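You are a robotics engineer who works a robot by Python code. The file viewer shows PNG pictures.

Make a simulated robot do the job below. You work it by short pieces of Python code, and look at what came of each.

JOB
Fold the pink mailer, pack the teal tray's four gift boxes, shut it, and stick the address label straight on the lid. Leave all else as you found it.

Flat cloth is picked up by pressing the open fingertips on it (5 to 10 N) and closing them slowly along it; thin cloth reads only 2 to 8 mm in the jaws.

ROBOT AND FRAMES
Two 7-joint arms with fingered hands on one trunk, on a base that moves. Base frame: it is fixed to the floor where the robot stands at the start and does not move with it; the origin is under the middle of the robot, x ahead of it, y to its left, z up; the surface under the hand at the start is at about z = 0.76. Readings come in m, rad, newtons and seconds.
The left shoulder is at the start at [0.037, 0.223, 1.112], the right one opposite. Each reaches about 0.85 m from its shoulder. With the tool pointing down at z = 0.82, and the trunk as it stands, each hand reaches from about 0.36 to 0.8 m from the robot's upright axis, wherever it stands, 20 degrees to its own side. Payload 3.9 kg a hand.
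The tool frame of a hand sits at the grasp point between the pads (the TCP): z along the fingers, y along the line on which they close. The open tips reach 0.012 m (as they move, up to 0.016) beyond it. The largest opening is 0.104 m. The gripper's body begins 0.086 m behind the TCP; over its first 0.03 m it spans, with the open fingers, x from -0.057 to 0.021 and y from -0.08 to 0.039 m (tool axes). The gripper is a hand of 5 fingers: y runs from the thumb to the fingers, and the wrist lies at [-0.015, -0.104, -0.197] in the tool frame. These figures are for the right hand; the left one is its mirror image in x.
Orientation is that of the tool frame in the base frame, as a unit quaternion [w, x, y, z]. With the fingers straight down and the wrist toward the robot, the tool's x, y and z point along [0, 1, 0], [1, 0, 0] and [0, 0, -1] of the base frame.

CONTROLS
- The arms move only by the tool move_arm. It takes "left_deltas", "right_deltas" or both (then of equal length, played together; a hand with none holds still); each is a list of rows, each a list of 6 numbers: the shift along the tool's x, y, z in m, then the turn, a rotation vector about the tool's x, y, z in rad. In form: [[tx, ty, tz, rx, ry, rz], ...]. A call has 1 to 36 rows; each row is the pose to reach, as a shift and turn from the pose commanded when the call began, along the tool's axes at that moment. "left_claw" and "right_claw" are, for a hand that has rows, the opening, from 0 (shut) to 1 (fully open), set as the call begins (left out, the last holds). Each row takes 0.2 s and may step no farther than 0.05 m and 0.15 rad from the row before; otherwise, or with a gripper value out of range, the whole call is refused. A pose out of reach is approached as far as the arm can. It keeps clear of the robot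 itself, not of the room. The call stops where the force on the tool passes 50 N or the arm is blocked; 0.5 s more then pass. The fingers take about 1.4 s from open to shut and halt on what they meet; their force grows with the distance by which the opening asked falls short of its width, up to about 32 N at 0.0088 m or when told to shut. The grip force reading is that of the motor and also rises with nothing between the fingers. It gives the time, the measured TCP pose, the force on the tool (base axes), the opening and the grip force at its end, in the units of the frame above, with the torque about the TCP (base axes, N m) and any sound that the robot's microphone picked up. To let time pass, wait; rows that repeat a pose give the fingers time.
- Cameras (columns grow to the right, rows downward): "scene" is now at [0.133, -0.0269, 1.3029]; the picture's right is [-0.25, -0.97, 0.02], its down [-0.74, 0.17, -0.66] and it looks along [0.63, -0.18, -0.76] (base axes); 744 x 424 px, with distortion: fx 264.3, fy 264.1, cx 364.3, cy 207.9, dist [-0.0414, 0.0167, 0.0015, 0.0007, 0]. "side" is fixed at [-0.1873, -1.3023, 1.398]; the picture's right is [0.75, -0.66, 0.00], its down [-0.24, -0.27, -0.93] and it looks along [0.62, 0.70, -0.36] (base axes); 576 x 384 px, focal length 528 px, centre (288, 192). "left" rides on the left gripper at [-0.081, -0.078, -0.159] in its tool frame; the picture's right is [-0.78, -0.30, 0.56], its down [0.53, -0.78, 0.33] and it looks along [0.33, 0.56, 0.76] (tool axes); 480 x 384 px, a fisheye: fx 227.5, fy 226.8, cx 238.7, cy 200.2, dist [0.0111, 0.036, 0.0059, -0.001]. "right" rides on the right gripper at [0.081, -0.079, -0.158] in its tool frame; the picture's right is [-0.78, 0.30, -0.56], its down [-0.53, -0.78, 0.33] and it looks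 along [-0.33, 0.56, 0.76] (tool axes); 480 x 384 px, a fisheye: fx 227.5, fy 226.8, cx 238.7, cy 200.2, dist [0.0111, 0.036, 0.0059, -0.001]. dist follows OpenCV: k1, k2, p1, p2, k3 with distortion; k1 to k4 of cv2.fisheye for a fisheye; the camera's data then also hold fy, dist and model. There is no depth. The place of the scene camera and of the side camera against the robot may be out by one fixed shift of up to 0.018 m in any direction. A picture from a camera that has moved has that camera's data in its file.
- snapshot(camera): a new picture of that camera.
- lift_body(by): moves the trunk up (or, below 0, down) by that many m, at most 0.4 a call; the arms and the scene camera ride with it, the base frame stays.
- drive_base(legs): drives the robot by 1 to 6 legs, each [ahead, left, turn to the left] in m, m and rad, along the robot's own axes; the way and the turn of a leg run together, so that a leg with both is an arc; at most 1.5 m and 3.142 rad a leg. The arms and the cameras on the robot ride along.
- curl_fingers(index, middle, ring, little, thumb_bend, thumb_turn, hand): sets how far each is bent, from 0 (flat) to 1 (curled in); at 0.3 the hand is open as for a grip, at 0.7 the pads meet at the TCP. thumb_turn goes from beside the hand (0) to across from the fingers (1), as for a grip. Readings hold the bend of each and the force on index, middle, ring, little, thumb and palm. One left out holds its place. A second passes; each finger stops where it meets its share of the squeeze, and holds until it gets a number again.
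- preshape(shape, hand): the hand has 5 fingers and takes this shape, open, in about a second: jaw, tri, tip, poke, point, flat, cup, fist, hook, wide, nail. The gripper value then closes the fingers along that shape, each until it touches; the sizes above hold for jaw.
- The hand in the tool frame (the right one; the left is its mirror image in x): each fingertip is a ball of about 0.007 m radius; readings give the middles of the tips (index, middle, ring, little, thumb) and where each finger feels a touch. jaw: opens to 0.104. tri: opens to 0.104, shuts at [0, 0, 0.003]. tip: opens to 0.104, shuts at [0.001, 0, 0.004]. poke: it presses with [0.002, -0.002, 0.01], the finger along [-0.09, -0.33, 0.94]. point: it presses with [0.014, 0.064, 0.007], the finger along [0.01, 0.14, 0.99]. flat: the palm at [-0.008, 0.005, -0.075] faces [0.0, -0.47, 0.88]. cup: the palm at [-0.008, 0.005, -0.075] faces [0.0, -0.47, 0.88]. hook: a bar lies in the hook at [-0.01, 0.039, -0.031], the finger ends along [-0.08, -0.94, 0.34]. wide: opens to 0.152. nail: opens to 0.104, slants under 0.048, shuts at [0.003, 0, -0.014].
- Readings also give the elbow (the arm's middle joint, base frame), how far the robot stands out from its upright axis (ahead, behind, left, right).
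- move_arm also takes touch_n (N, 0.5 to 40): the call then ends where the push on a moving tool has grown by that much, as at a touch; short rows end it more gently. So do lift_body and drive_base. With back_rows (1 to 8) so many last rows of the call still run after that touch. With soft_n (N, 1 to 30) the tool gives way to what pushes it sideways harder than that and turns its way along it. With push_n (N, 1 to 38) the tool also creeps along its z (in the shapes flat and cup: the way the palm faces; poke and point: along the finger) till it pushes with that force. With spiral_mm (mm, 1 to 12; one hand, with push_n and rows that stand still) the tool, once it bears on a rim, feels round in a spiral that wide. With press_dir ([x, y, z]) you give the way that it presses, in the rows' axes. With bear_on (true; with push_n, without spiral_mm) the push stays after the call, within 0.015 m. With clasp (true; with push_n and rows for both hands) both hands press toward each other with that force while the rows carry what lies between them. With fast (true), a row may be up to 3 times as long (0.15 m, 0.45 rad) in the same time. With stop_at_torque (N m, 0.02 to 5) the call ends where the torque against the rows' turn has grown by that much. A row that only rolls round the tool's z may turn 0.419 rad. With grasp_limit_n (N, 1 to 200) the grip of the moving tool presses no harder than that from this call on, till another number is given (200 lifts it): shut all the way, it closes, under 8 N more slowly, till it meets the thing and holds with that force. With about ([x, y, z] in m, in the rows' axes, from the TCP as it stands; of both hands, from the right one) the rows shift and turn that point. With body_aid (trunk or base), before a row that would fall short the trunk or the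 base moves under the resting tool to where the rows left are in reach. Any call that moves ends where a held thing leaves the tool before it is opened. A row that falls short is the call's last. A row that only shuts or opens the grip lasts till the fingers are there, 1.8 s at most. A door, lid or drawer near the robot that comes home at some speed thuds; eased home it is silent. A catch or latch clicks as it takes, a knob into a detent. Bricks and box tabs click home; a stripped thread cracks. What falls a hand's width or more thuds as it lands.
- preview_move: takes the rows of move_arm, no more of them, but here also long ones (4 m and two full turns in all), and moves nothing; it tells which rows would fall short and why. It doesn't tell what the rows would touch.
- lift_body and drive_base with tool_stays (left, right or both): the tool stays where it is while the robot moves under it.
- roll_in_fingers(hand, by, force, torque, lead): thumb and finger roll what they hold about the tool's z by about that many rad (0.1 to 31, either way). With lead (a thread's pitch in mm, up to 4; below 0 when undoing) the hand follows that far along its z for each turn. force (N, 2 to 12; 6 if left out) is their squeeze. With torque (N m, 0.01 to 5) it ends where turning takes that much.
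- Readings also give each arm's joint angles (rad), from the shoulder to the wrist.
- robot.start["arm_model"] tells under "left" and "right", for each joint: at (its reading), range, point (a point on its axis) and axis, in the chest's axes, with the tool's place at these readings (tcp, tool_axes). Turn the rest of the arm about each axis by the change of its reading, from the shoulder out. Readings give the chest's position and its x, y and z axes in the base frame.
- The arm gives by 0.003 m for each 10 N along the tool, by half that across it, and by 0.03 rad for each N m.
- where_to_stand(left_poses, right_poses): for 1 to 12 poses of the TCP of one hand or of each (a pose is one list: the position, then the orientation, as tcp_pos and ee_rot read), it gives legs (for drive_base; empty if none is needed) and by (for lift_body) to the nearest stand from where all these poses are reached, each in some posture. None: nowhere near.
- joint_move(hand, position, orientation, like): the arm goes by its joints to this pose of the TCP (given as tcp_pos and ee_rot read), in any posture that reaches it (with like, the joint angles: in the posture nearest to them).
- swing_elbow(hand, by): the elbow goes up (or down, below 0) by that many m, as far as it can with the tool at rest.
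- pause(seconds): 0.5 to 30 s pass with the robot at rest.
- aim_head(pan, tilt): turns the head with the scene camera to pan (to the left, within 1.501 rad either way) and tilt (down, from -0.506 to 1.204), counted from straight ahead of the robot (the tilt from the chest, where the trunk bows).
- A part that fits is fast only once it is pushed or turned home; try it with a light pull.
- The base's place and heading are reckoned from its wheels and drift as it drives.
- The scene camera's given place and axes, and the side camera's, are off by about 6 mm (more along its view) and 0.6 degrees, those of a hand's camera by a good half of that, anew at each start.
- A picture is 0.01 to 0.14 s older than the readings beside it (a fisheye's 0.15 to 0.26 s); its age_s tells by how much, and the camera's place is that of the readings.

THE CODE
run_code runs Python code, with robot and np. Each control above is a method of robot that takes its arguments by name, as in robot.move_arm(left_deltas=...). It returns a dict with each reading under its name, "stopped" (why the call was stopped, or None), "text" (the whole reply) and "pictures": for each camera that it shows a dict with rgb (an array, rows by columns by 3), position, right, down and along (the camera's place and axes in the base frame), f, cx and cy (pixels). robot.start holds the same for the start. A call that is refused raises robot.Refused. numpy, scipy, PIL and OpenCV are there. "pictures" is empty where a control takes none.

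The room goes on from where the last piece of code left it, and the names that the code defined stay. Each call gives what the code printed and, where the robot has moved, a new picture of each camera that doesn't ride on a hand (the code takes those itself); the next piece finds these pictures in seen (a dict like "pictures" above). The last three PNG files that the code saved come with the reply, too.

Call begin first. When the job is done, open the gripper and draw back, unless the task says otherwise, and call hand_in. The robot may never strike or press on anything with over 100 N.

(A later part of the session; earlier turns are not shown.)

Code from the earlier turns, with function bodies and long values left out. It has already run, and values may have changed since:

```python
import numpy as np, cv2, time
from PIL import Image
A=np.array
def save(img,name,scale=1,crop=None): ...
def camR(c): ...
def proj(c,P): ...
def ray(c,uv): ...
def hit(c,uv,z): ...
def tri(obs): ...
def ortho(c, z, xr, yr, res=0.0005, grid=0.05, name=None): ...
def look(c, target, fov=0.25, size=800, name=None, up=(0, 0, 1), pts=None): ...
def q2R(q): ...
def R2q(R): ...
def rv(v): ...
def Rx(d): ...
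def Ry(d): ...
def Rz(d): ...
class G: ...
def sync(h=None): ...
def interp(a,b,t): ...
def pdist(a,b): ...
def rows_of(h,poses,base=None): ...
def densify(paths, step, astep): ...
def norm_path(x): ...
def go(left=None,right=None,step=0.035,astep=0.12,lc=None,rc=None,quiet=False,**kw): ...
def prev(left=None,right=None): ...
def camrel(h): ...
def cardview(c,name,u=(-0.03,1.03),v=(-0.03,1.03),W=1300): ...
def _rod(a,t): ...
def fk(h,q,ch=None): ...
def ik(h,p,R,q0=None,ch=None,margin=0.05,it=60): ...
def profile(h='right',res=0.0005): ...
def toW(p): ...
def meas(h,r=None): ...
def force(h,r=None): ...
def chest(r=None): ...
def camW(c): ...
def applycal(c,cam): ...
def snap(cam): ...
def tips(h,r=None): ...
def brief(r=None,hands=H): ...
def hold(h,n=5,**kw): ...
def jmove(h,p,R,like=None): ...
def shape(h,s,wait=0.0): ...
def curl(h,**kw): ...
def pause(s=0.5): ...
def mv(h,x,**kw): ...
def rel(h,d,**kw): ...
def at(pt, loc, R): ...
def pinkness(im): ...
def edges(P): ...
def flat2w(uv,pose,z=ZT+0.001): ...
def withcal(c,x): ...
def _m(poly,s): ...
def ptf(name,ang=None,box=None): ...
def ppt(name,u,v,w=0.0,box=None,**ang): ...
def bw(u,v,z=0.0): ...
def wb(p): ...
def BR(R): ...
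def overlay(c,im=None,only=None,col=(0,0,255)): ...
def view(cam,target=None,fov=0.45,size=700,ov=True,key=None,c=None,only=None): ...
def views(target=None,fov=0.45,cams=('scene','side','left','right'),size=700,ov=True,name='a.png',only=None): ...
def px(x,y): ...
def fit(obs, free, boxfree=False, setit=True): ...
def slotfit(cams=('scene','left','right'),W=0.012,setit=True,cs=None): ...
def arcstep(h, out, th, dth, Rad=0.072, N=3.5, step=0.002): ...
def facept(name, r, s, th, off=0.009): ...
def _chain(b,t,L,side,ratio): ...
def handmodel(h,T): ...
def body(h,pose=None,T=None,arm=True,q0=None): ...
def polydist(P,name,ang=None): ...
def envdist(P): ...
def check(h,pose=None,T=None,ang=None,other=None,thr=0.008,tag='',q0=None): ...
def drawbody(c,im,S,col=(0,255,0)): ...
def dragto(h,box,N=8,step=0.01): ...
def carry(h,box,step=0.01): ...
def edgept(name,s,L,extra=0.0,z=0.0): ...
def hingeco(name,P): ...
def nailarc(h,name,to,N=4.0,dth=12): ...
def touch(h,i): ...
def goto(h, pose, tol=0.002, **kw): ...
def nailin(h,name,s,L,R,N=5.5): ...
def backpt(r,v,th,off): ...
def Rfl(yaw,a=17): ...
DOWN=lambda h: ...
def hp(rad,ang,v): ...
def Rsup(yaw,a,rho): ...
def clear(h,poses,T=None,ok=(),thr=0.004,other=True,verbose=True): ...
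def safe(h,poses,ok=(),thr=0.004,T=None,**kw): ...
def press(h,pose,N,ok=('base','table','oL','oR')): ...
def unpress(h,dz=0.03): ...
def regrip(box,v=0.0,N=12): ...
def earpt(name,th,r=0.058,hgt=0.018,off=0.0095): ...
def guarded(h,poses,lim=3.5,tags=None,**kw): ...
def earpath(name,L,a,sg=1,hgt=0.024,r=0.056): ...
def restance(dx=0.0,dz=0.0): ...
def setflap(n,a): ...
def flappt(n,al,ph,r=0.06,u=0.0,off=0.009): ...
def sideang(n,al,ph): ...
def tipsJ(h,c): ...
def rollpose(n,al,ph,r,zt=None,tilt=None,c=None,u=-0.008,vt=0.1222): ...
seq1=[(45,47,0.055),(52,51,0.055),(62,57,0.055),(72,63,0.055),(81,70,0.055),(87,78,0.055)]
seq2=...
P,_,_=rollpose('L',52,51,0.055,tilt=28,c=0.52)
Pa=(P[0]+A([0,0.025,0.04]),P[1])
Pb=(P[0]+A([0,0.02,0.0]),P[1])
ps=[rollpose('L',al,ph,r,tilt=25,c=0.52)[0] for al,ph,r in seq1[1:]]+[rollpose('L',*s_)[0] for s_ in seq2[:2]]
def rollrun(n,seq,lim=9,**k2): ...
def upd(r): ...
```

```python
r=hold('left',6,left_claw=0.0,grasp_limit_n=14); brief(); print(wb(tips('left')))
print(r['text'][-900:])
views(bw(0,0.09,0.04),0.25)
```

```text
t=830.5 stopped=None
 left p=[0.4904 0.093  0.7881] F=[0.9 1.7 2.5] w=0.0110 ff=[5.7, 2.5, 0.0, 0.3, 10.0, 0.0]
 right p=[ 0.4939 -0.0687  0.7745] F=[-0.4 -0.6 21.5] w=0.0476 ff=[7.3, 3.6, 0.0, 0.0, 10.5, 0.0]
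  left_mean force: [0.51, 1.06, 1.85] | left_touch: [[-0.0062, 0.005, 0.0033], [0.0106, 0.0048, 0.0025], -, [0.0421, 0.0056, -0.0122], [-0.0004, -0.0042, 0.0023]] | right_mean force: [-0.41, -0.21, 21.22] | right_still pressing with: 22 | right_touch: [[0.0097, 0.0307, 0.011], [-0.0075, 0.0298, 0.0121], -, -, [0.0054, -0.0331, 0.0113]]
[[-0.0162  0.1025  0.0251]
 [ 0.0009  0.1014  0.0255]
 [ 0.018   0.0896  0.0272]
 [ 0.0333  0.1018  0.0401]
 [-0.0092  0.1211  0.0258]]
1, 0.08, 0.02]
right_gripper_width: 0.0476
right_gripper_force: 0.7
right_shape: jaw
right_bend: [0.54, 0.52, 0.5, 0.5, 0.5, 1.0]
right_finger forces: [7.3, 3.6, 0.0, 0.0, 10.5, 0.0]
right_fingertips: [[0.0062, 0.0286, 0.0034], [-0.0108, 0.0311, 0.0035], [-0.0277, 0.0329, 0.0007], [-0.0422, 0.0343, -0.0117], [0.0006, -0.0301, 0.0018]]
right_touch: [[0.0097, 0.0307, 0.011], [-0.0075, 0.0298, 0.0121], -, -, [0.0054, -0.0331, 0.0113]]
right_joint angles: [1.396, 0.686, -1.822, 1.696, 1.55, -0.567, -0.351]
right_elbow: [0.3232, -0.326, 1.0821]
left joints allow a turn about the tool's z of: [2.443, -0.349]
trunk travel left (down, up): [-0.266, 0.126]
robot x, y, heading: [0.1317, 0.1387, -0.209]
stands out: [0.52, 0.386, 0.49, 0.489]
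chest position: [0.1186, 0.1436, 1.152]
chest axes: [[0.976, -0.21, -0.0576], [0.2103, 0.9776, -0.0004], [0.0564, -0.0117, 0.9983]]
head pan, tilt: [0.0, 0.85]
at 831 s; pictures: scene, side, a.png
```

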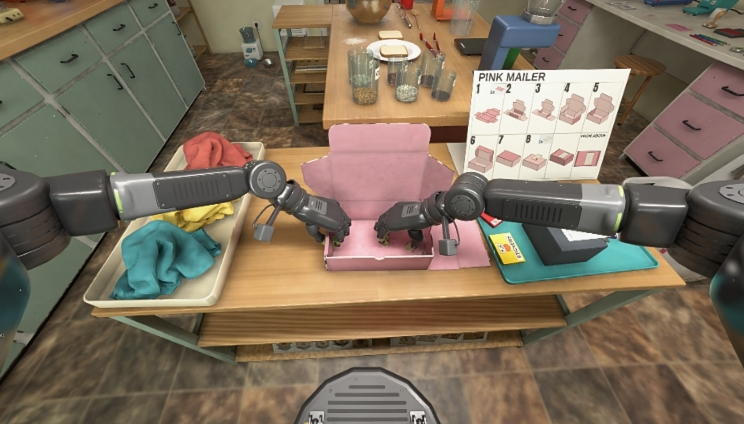

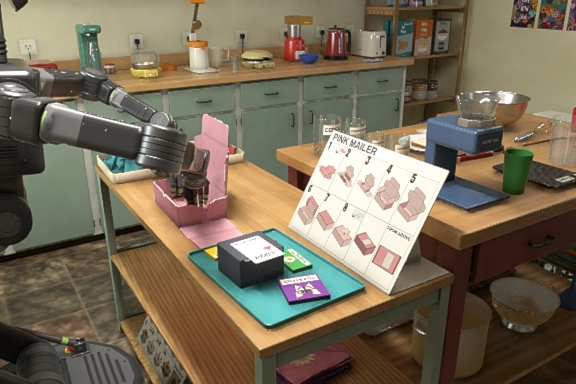

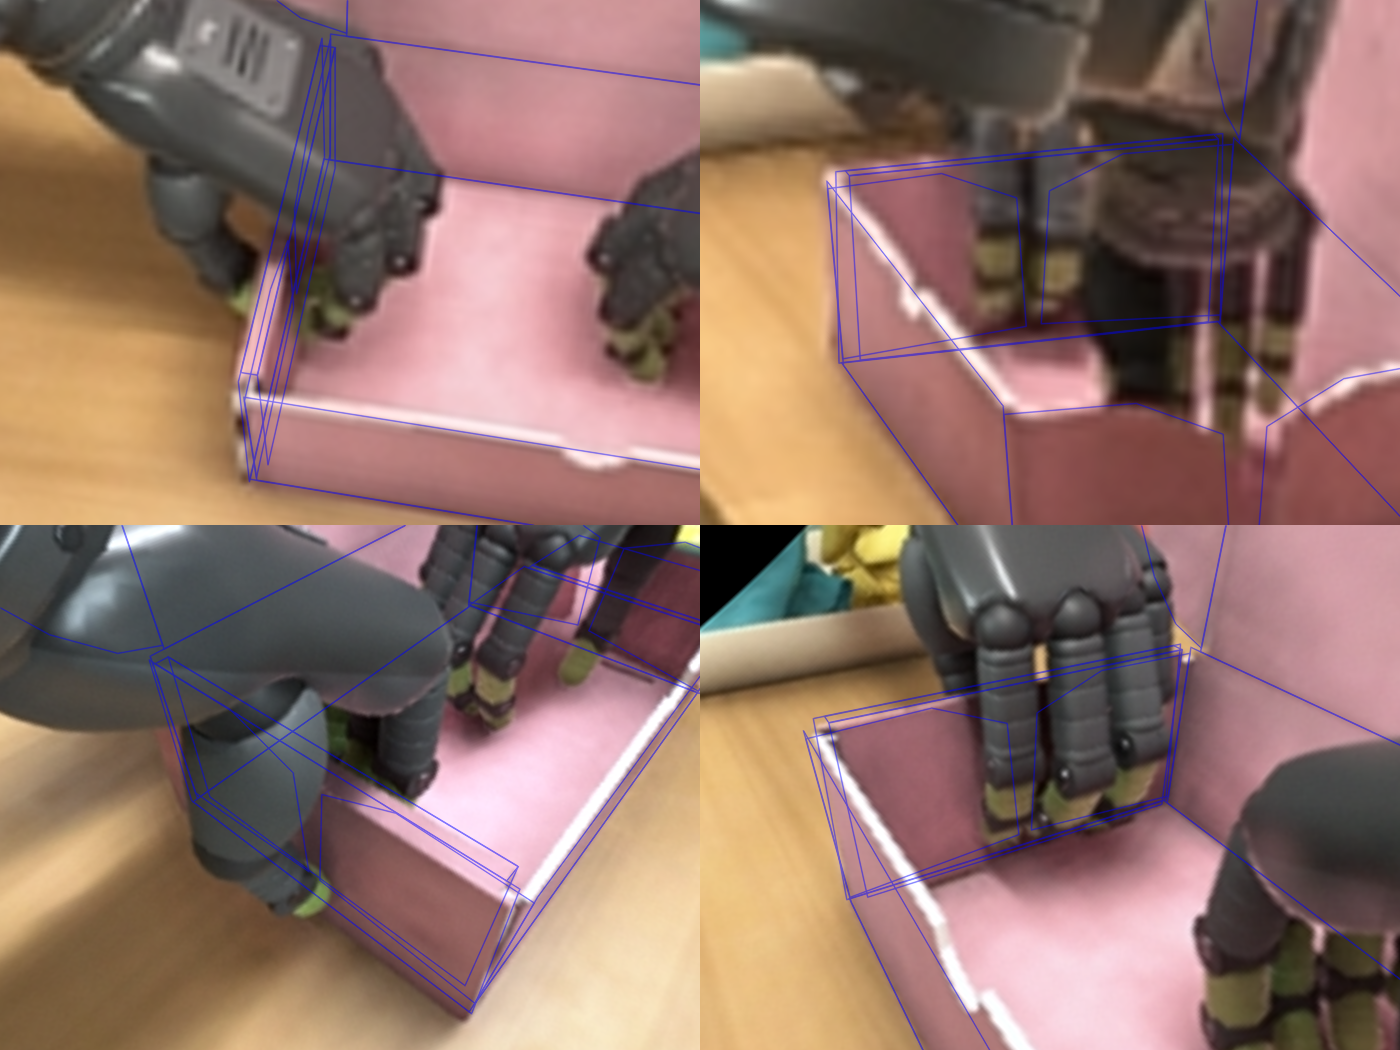

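```python
r=hold('left',6,left_claw=0.0,grasp_limit_n=24); brief(); print(wb(tips('left')))
print([k for k in r.keys()])
views(bw(0,0.105,0.01),0.16,ov=False)
```

```text
t=831.8 stopped=None
 left p=[0.4905 0.0929 0.788 ] F=[1.4 0.3 1.5] w=0.0093 ff=[11.2, 4.9, 0.0, 2.0, 19.4, 0.0]
 right p=[ 0.4939 -0.0687  0.7745] F=[-0.8 -0.8 21.2] w=0.0476 ff=[7.1, 3.8, 0.0, 0.0, 10.5, 0.0]
  left_mean force: [1.04, 1.58, 1.57] | left_touch: [[-0.0071, 0.0048, 0.0034], [0.0104, 0.0051, 0.002], -, [0.0429, 0.0045, -0.0124], [0.0001, -0.0042, 0.0019]] | right_mean force: [-0.45, -0.24, 21.32] | right_still pressing with: 22 | right_touch: [[0.0095, 0.0294, 0.0117], [-0.0086, 0.0299, 0.0114], -, -, [0.0055, -0.0332, 0.0111]]
[[-0.0162  0.1021  0.0246]
 [ 0.0008  0.1029  0.0259]
 [ 0.0186  0.0974  0.0283]
 [ 0.0334  0.1025  0.0402]
 [-0.0092  0.121   0.0257]]
['stopped', 'text', 'clock', 'left_tcp_pos', 'left_ee_rot', 'left_wrist_force', 'left_mean force', 'left_wrist_torque', 'left_gripper_width', 'left_gripper_force', 'left_shape', 'left_bend', 'left_finger forces', 'left_fingertips', 'left_touch', 'left_joint angles', 'left_elbow', 'right_tcp_pos', 'right_ee_rot', 'right_wrist_force', 'right_mean force', 'right_still pressing with', 'right_wrist_torque', 'right_gripper_width', 'right_gripper_force', 'right_shape', 'right_bend', 'right_finger forces', 'right_fingertips', 'right_touch', 'right_joint angles', 'right_elbow', "left joints allow a turn about the tool's z of", 'trunk travel left (down, up)', 'robot x, y, heading', 'stands out', 'chest position', 'chest axes', 'head pan, tilt', 'pictures']
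at 832 s; pictures: scene, side, a.png
```

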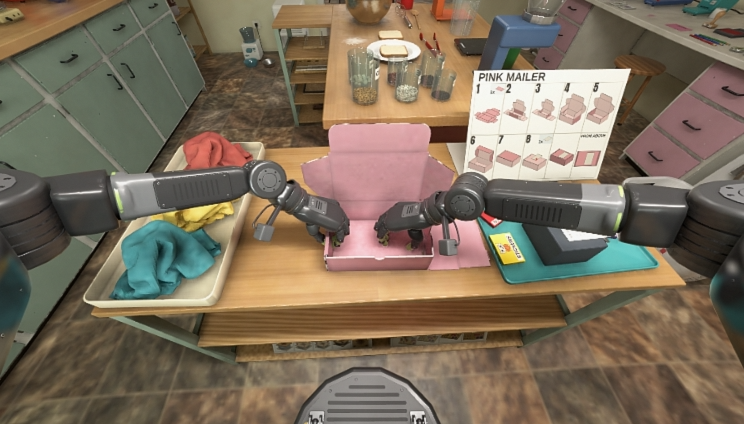

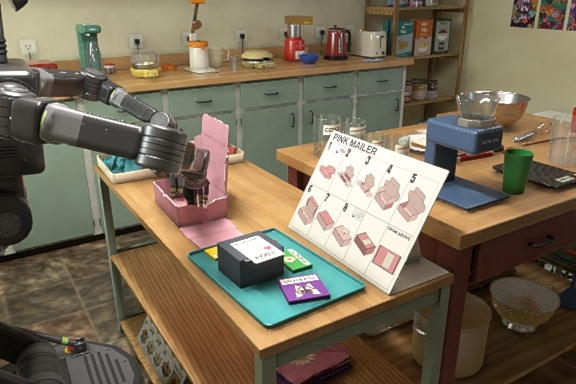

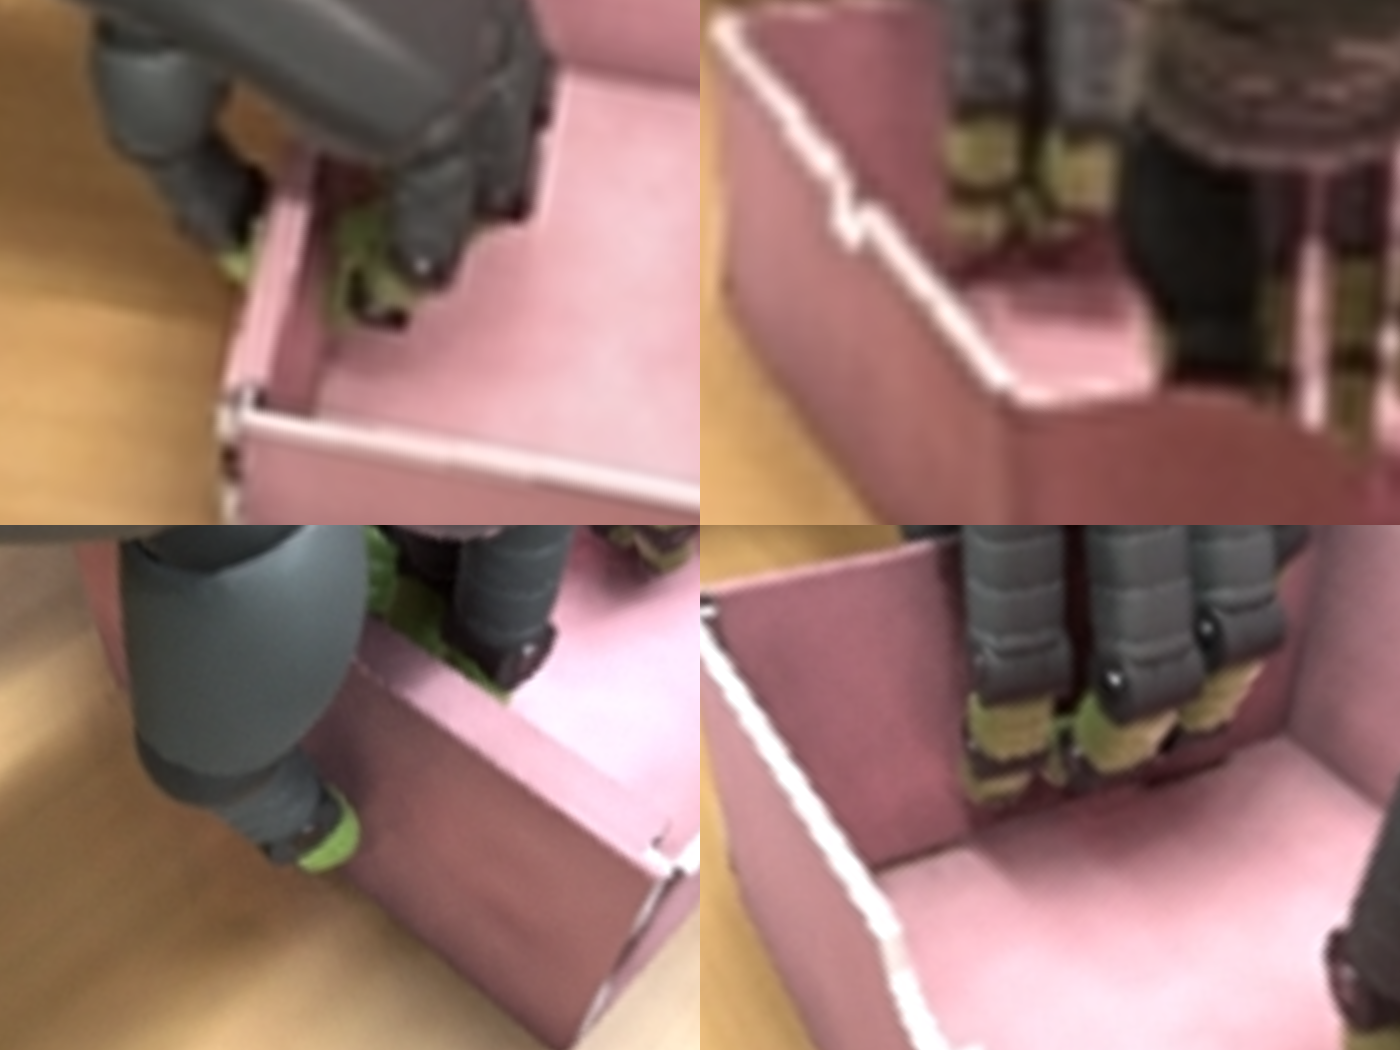

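```python
for c_ in (0.10,0.16,0.22,0.3):
    r=hold('left',2,left_claw=c_); T=wb(tips('left')); print(c_,r['left_gripper_width'],r['left_finger forces'],np.round(force('left'),1),T[0][1:],T[4][1:],r['stopped'])
views(bw(0,0.105,0.03),0.2,ov=False)
```

```text
0.1 0.0093 [1.0, 0.5, 0.4, 0.0, 1.7, 0.0] [-0.5 -0.4  1.8] [0.1004 0.0238] [0.1229 0.0242] None
0.16 0.0177 [4.7, 1.4, 0.8, 0.0, 10.1, 0.0] [-0.2  3.1  0. ] [0.102 0.023] [0.1199 0.0251] None
0.22 0.0214 [1.0, 0.3, 0.1, 0.0, 2.6, 0.0] [ 0.9  0.8 -1.8] [0.0968 0.025 ] [0.1228 0.0269] None
0.3 0.0327 [0.5, 0.3, 0.1, 0.1, 0.1, 0.0] [-0.  -0.7 -0.1] [0.0865 0.0235] [0.1339 0.0238] None
at 837 s; pictures: scene, side, a.png
```

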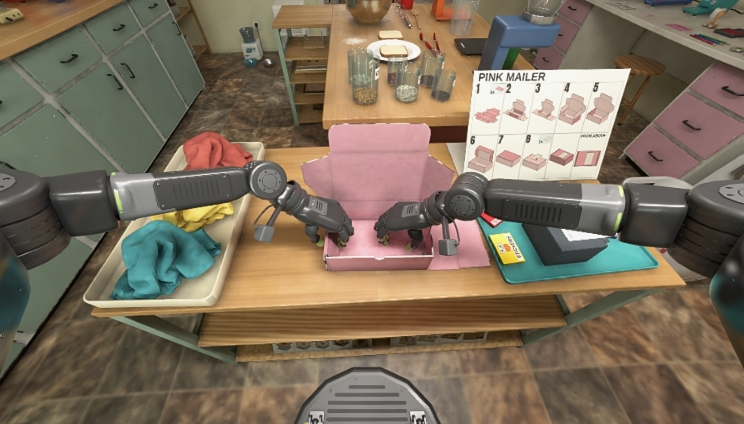

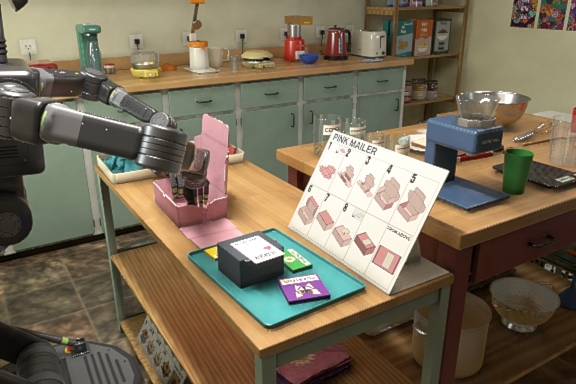

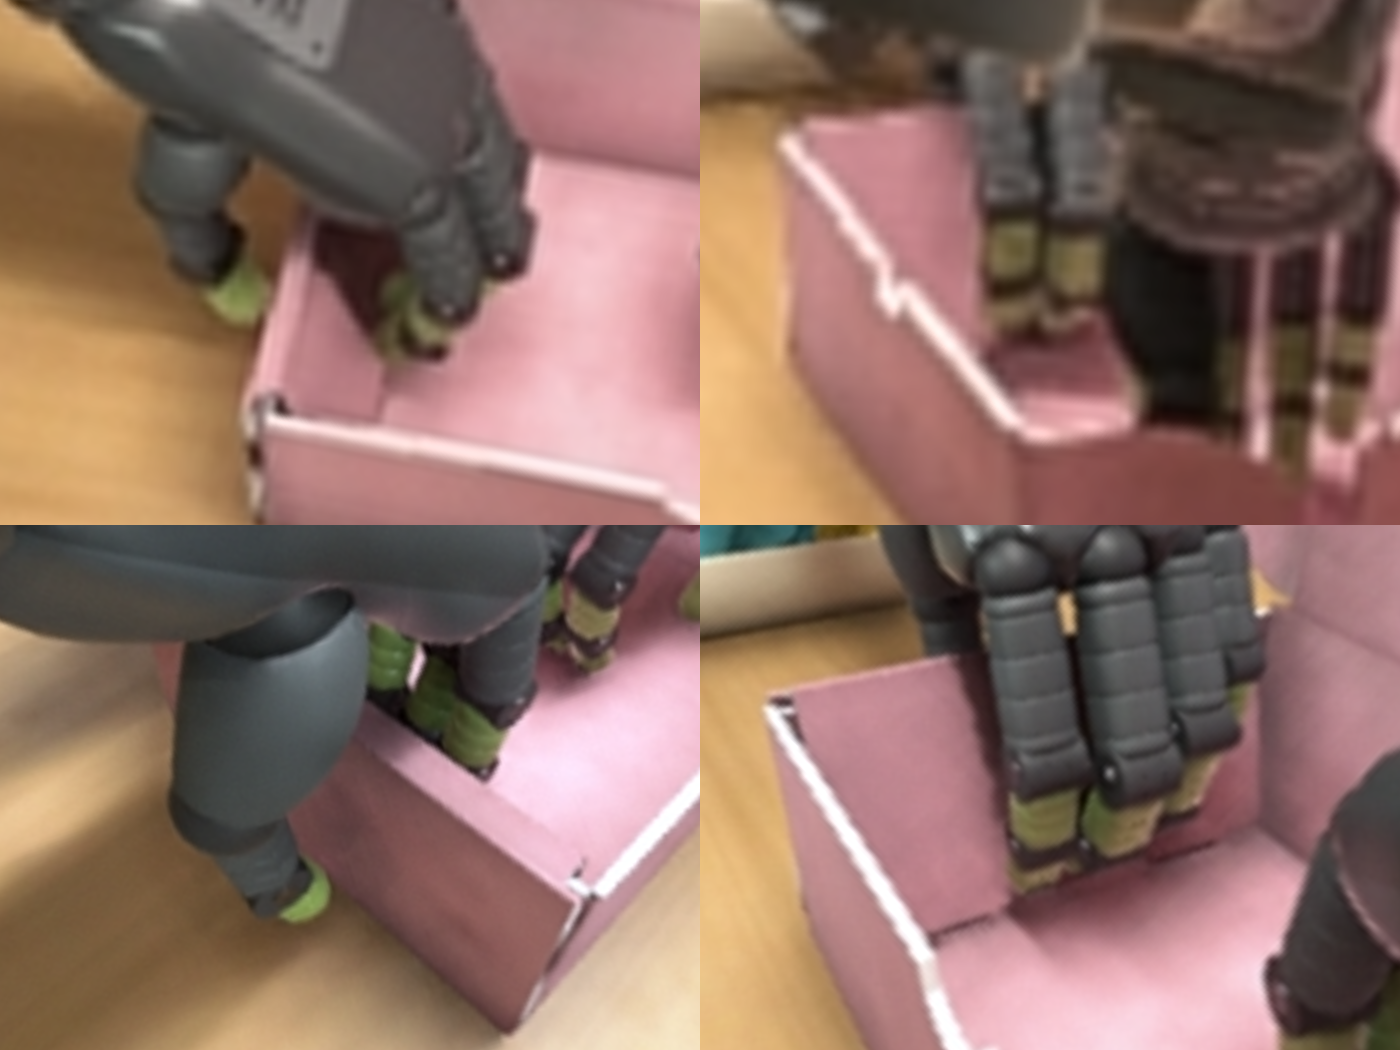

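```python
def st(h='left',tag=''):
    r=G.r; T=wb(tips(h)); t=r.get(h+'_touch') or []
    print(tag,'w %.4f'%r[h+'_gripper_width'],r[h+'_finger forces'],np.round(force(h),1),'tcp',wb(meas(h)[0]),[None if x is None else round(x[1],4) for x in t],r['stopped'])
RP=Rfl(-90,0)
r=mv('left',(bw(-0.008,0.1105,0.0185),RP),quiet=True,step=0.003); st()
r=hold('left',8,left_claw=0.0,grasp_limit_n=22); st(tag='pinch')
for d in ([0,0,-0.0015],[0,0,-0.0015],[0,0,-0.0015]):
    r=rel('left',d,step=0.001,quiet=True); st(tag=str(d))
views(bw(0,0.105,0.02),0.18,ov=False)
```

```text
w 0.0316 [0.7, 0.1, 0.0, 0.1, 0.1, 0.0] [ 0.6 -0.7  0.2] tcp [-0.0118  0.1098  0.0181] [0.0157, None, None, None, None] None
pinch w 0.0138 [6.5, 2.2, 0.8, 0.0, 16.1, 0.1] [-0.3  6.7  0.5] tcp [-0.0108  0.1132  0.0158] [0.0085, 0.0074, 0.0079, None, -0.0005] None
[0, 0, -0.0015] w 0.0138 [6.7, 3.0, 0.9, 0.0, 16.3, 0.1] [-0.5  6.   0.4] tcp [-0.0109  0.1132  0.0157] [0.0083, 0.008, 0.0075, None, -0.0011] None
[0, 0, -0.0015] w 0.0138 [6.7, 3.1, 1.0, 0.0, 16.5, 0.0] [-2.   5.4  1.7] tcp [-0.0109  0.1132  0.0155] [0.0082, 0.008, 0.0077, None, -0.0012] None
[0, 0, -0.0015] w 0.0138 [6.5, 3.3, 0.9, 0.1, 18.0, 0.1] [-1.1  6.7  3.3] tcp [-0.0106  0.1131  0.0153] [0.0077, 0.0081, 0.0072, None, -0.001] None
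at 843 s; pictures: scene, side, a.png
```

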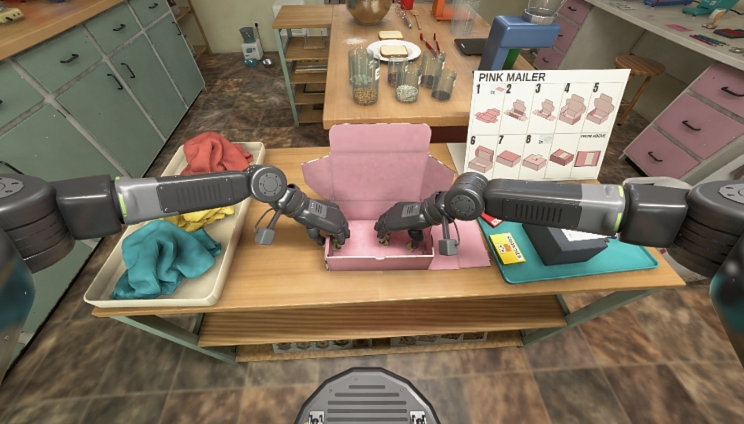

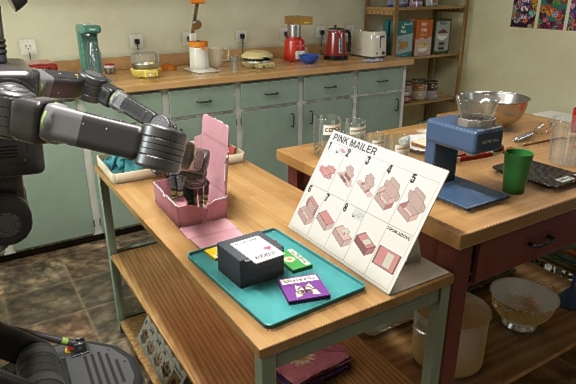

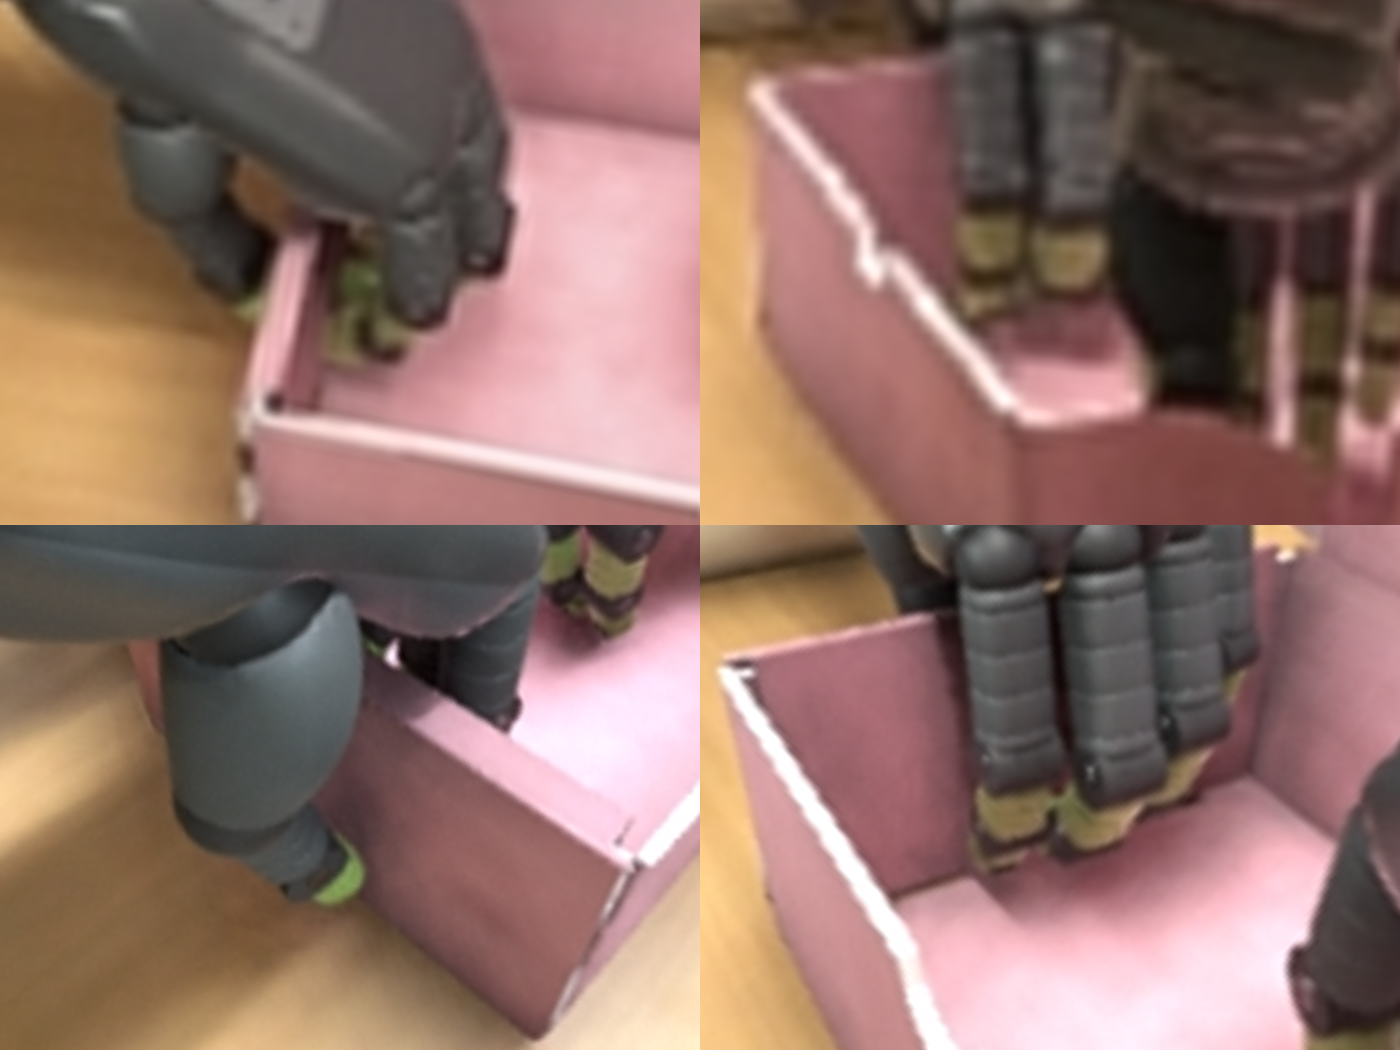

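```python
G.ang.update(sideang('L',90,180)); G.ang.update(F=90,B=90,lid=-6.5)
cl,cr,cs_,cd=snap('left'),snap('right'),snap('scene'),snap('side')
ims=[view('left',bw(-0.07,0.112,0.04),0.13,c=cl,ov=False),view('left',bw(-0.07,0.112,0.04),0.13,c=cl),view('right',bw(0.07,0.11,0.04),0.14,c=cr,ov=False),view('right',bw(0.07,0.11,0.04),0.14,c=cr)]
Image.fromarray(np.vstack([np.hstack(ims[:2]),np.hstack(ims[2:])])).save('b.png')
views(bw(0,0,0.04),0.36,only=['base','F','B','oL','sL','iL','lid','oR'])
```

```text
at 843 s; pictures: b.png, a.png
```

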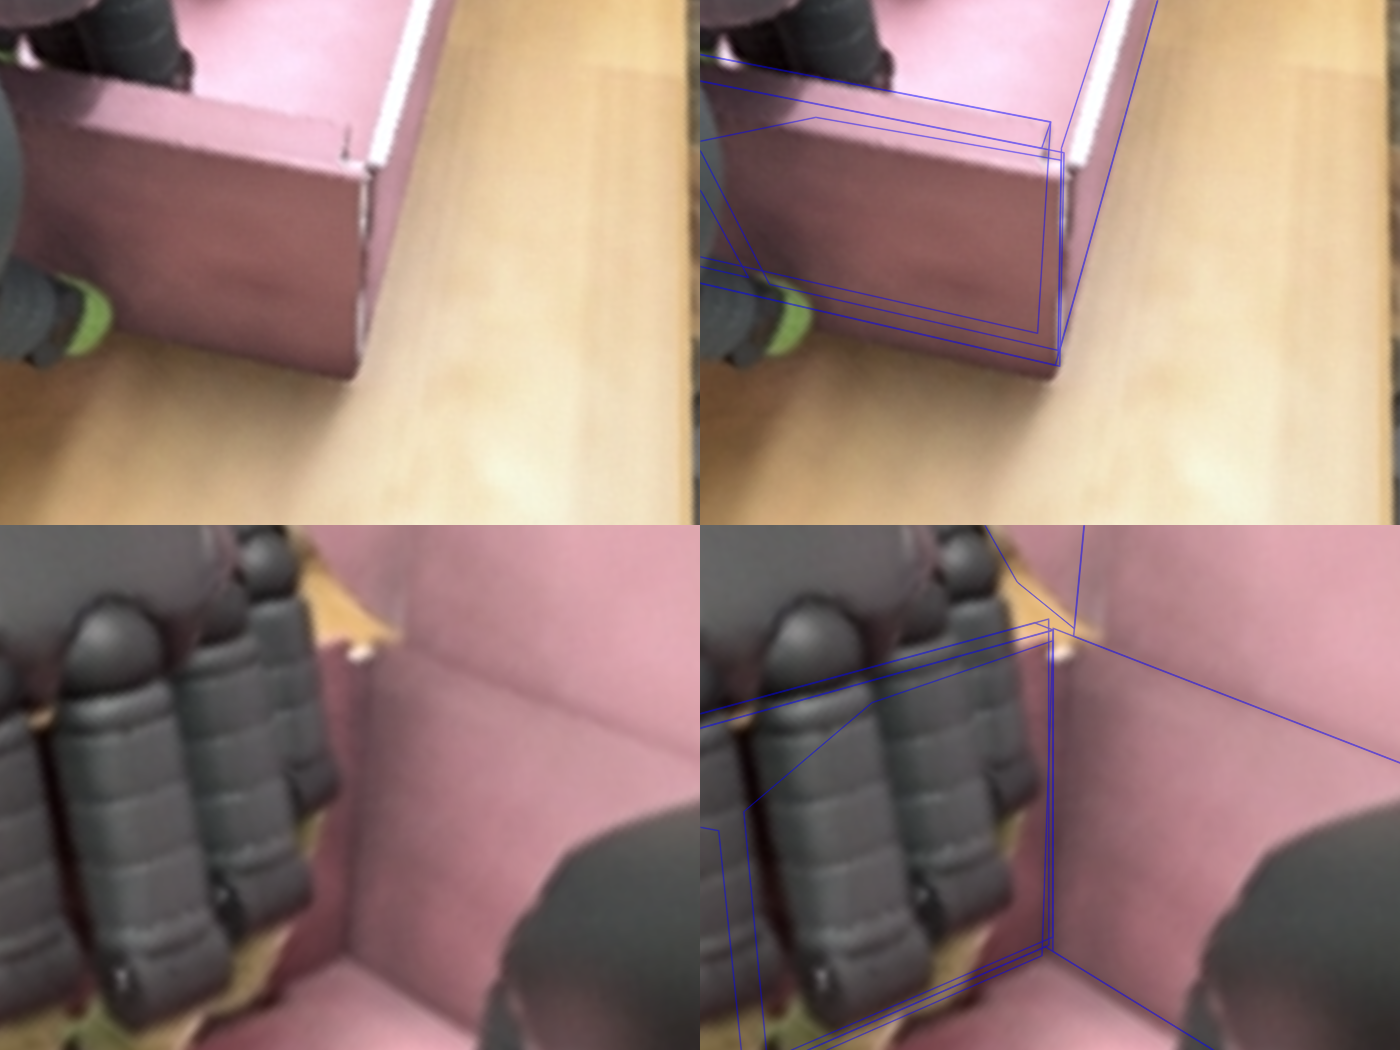

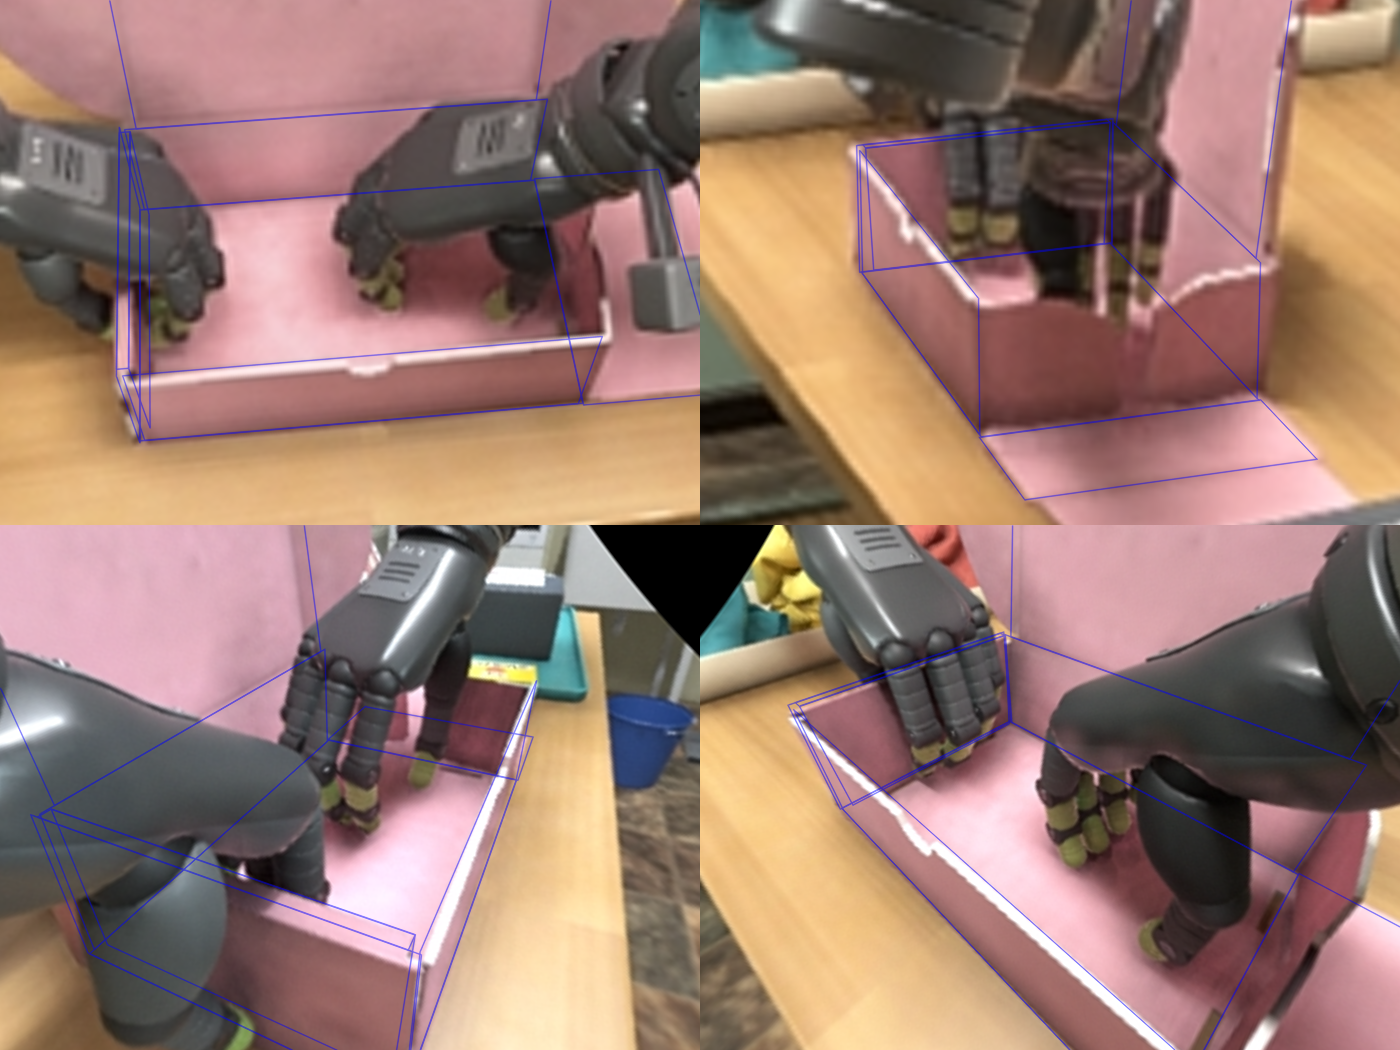

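```python
for d in ([0,0.002,0.002],[0,0.002,0],[0,0.002,0],[0,0.0015,0]):
    r=rel('left',d,step=0.001,quiet=True); st(tag=str(d))
for i in range(4):
    r=rel('left',[0,0,-0.002],step=0.001,quiet=True); st(tag='down')
print(G.sounds)
```

```text
[0, 0.002, 0.002] w 0.0145 [6.4, 3.5, 2.0, 0.1, 16.4, 0.0] [-2.2  4.2  1.9] tcp [-0.0109  0.1133  0.0154] [0.008, 0.008, 0.0078, None, -0.0011] None
[0, 0.002, 0] w 0.0144 [7.0, 4.4, 2.7, 0.0, 15.3, 0.1] [-2.5  0.7  0.6] tcp [-0.0106  0.1158  0.0162] [0.0085, 0.0087, 0.0082, None, -0.0005] None
[0, 0.002, 0] w 0.0135 [8.4, 5.7, 2.9, 1.0, 14.9, 0.0] [-2.5 -3.7  1.6] tcp [-0.0105  0.1163  0.0162] [0.0094, 0.0084, 0.0082, 0.0083, 0.0] None
[0, 0.0015, 0] w 0.0121 [8.8, 6.1, 3.0, 1.2, 15.0, 0.1] [-1.8 -4.3  0.6] tcp [-0.0102  0.1167  0.0155] [0.0088, 0.0087, 0.009, 0.0092, 0.0005] None
down w 0.0121 [8.6, 6.3, 2.8, 2.0, 16.2, 0.0] [-0.6 -3.5  3.3] tcp [-0.0101  0.1166  0.0154] [0.0095, 0.0095, 0.0091, 0.0079, 0.0003] None
down w 0.0124 [8.8, 6.4, 2.8, 2.1, 17.3, 0.0] [-1.4 -2.2  6.6] tcp [-0.01    0.1165  0.0151] [0.0086, 0.0088, 0.0094, 0.0082, -0.0002] None
!! left off by 0.0082 m 0.010 rad
down w 0.0111 [8.8, 7.4, 2.6, 1.9, 18.9, 0.0] [-0.8 -1.8 11.7] tcp [-0.0116  0.115   0.0167] [0.0091, 0.0092, 0.0076, 0.0082, 0.0] None
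!! left off by 0.0097 m 0.009 rad
down w 0.0111 [9.0, 7.5, 3.0, 2.1, 19.2, 0.0] [-2.2 -2.3 14.7] tcp [-0.0116  0.115   0.0165] [0.0097, 0.009, 0.0085, 0.0083, 0.0001] None
[]
at 848 s; pictures: scene, side
```

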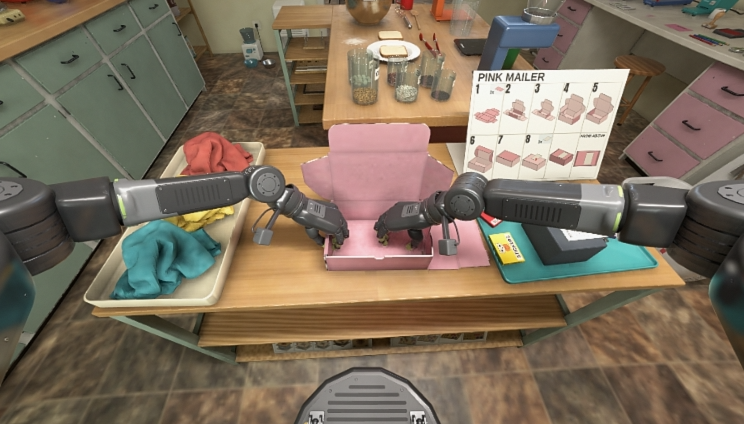

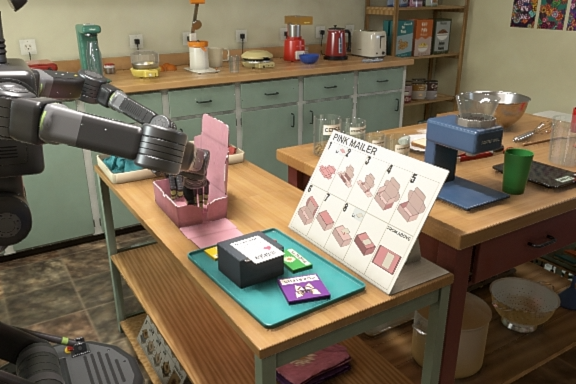

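```python
r=mv('left',(bw(-0.008,0.1135,0.0185),RP),quiet=True,step=0.003); st()
for c_ in (0.2,0.32):
    r=hold('left',4,left_claw=c_); st(tag=c_)
views(bw(0,0.105,0.02),0.18,ov=False)
```

```text
w 0.0100 [6.5, 5.7, 2.1, 0.7, 17.7, 0.1] [ 0.4  2.2 -0.3] tcp [-0.0112  0.1152  0.0184] [0.0077, 0.0074, 0.0069, 0.0066, -0.0009] None
0.2 w 0.0186 [0.3, 0.7, 0.1, 0.0, 0.0, 0.0] [-1.2 -1.   0.4] tcp [-0.009   0.1139  0.0167] [0.0085, 0.008, None, None, None] None
0.32 w 0.0339 [0.5, 0.2, 0.0, 0.0, 0.0, 0.0] [-0.4  0.  -0.7] tcp [-0.009   0.1141  0.0166] [0.0175, 0.0188, None, None, None] None
at 853 s; pictures: scene, side, a.png
```

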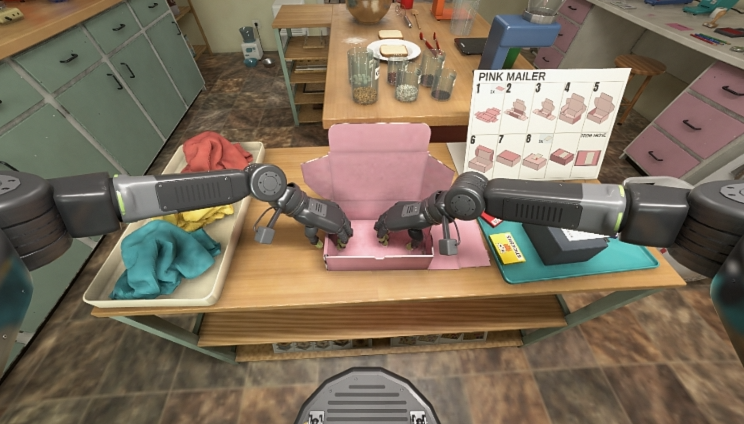

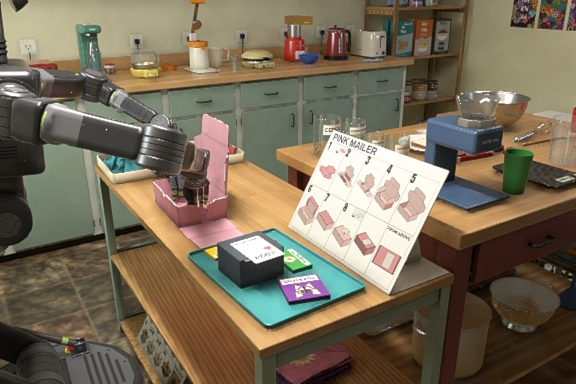

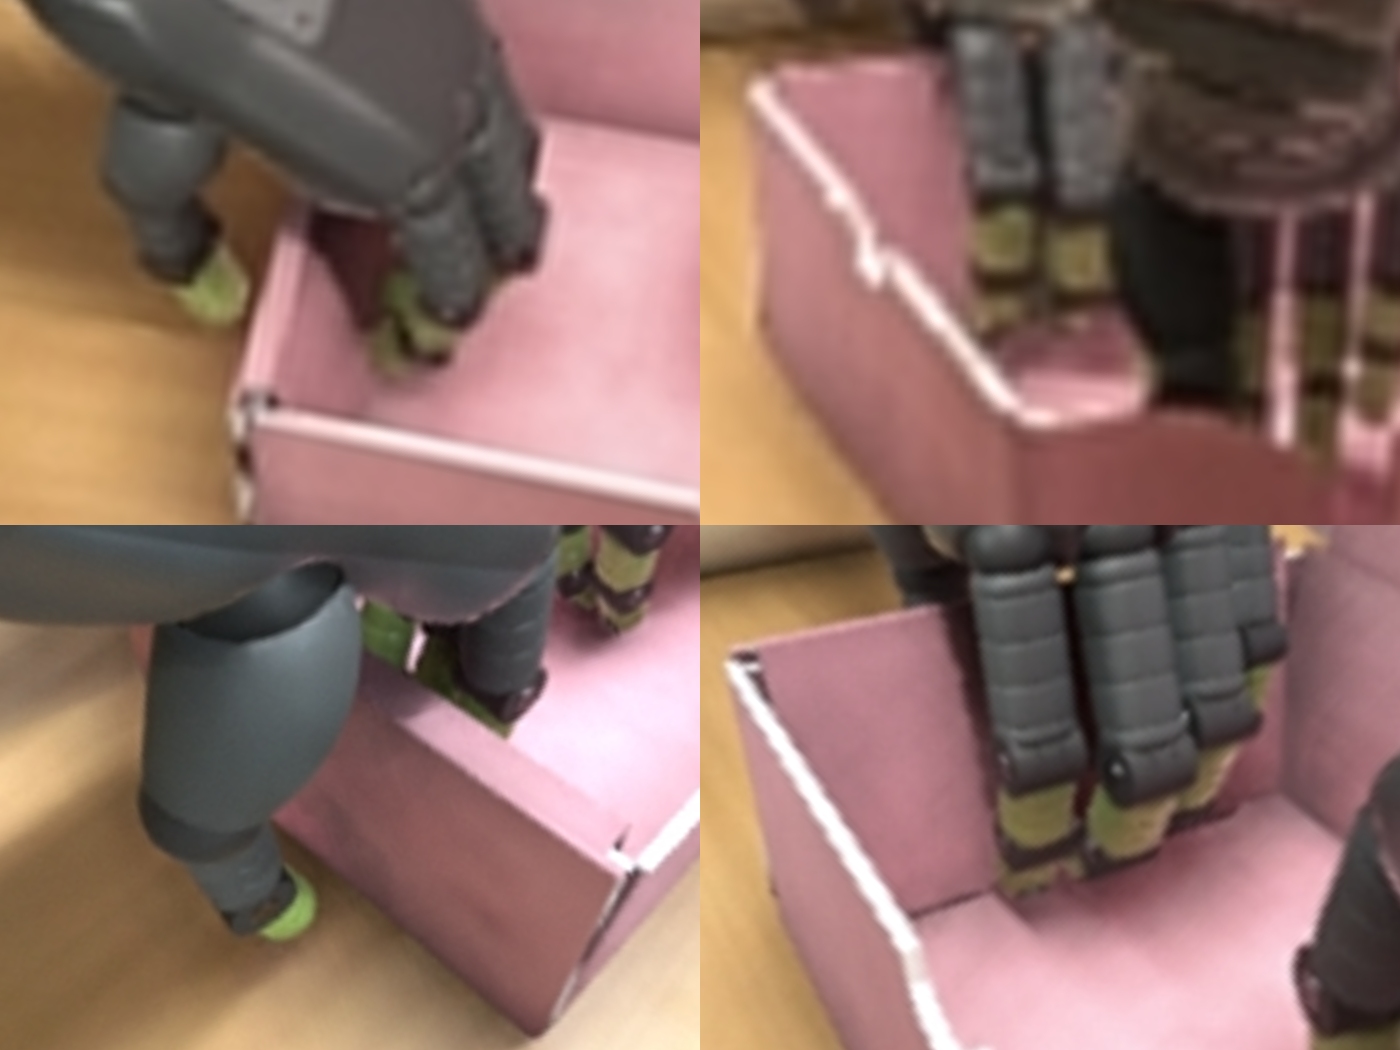

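```python
def fc(h='left'):
    r=G.r; p,R=meas(h); t=r.get(h+'_touch') or [None]*5; ff=r[h+'_finger forces']
    return round(sum(ff[:4]),1),ff[4],[None if x is None else round(float(wb(p+R@A(x))[1]),4) for x in t]
for i in range(22):
    r=rel('left',[0,0.001,0],quiet=True); f=fc(); print(i,round(wb(meas('left')[0])[1],4),f,np.round(force('left'),1))
    if f[0]>9: break
views(bw(0,0.105,0.02),0.18,ov=False)
```

```text
0 0.1138 (1.0, 0.0, [0.0962, 0.0964, None, None, None]) [ 0.2 -0.6 -0.3]
1 0.1152 (1.0, 0.0, [0.0985, None, None, None, None]) [ 0.3 -1.5 -0.1]
2 0.1173 (0.8, 0.1, [0.1002, None, None, None, None]) [-0.4 -0.8  0.8]
3 0.1174 (1.0, 0.0, [0.1007, None, None, None, None]) [ 0.5 -0.3 -0.2]
4 0.1198 (0.8, 0.0, [0.1018, 0.1013, None, None, None]) [ 0.2 -1.1 -1. ]
5 0.1198 (1.0, 0.1, [0.102, 0.1017, None, None, None]) [-0.1 -0.7 -0.3]
6 0.121 (1.3, 0.0, [0.1027, 0.1041, None, None, None]) [ 0.1 -0.5 -0.7]
7 0.1221 (1.1, 0.1, [0.1046, 0.1052, None, None, None]) [ 0.2 -0.4  1.5]
8 0.1222 (1.1, 0.1, [0.1041, 0.1048, None, None, None]) [ 0.6 -1.4  0.5]
9 0.1231 (1.1, 0.0, [0.1062, None, None, None, None]) [ 1.1 -1.6  0.4]
10 0.1244 (1.7, 0.0, [0.1058, 0.1065, None, None, None]) [ 0.4 -1.7 -1.1]
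11 0.1256 (2.7, 0.0, [0.1067, 0.1076, 0.1076, None, None]) [-0.2 -3.   0.3]
12 0.1264 (4.1, 0.0, [0.1081, 0.1078, 0.1077, None, None]) [-0.6 -4.3  1.1]
13 0.1264 (5.5, 0.0, [0.1075, 0.1073, 0.1079, None, None]) [-0.3 -6.4 -2.5]
14 0.1269 (7.3, 0.1, [0.1078, 0.1072, 0.1084, None, None]) [ 0.4 -8.1 -1.3]
15 0.1275 (8.6, 0.0, [0.1074, 0.1066, 0.1084, None, None]) [ 0.1 -8.8 -2.1]
16 0.128 (9.5, 0.1, [0.108, 0.1084, 0.1091, None, None]) [-1.9 -8.9 -2.9]
at 863 s; pictures: scene, side, a.png
```

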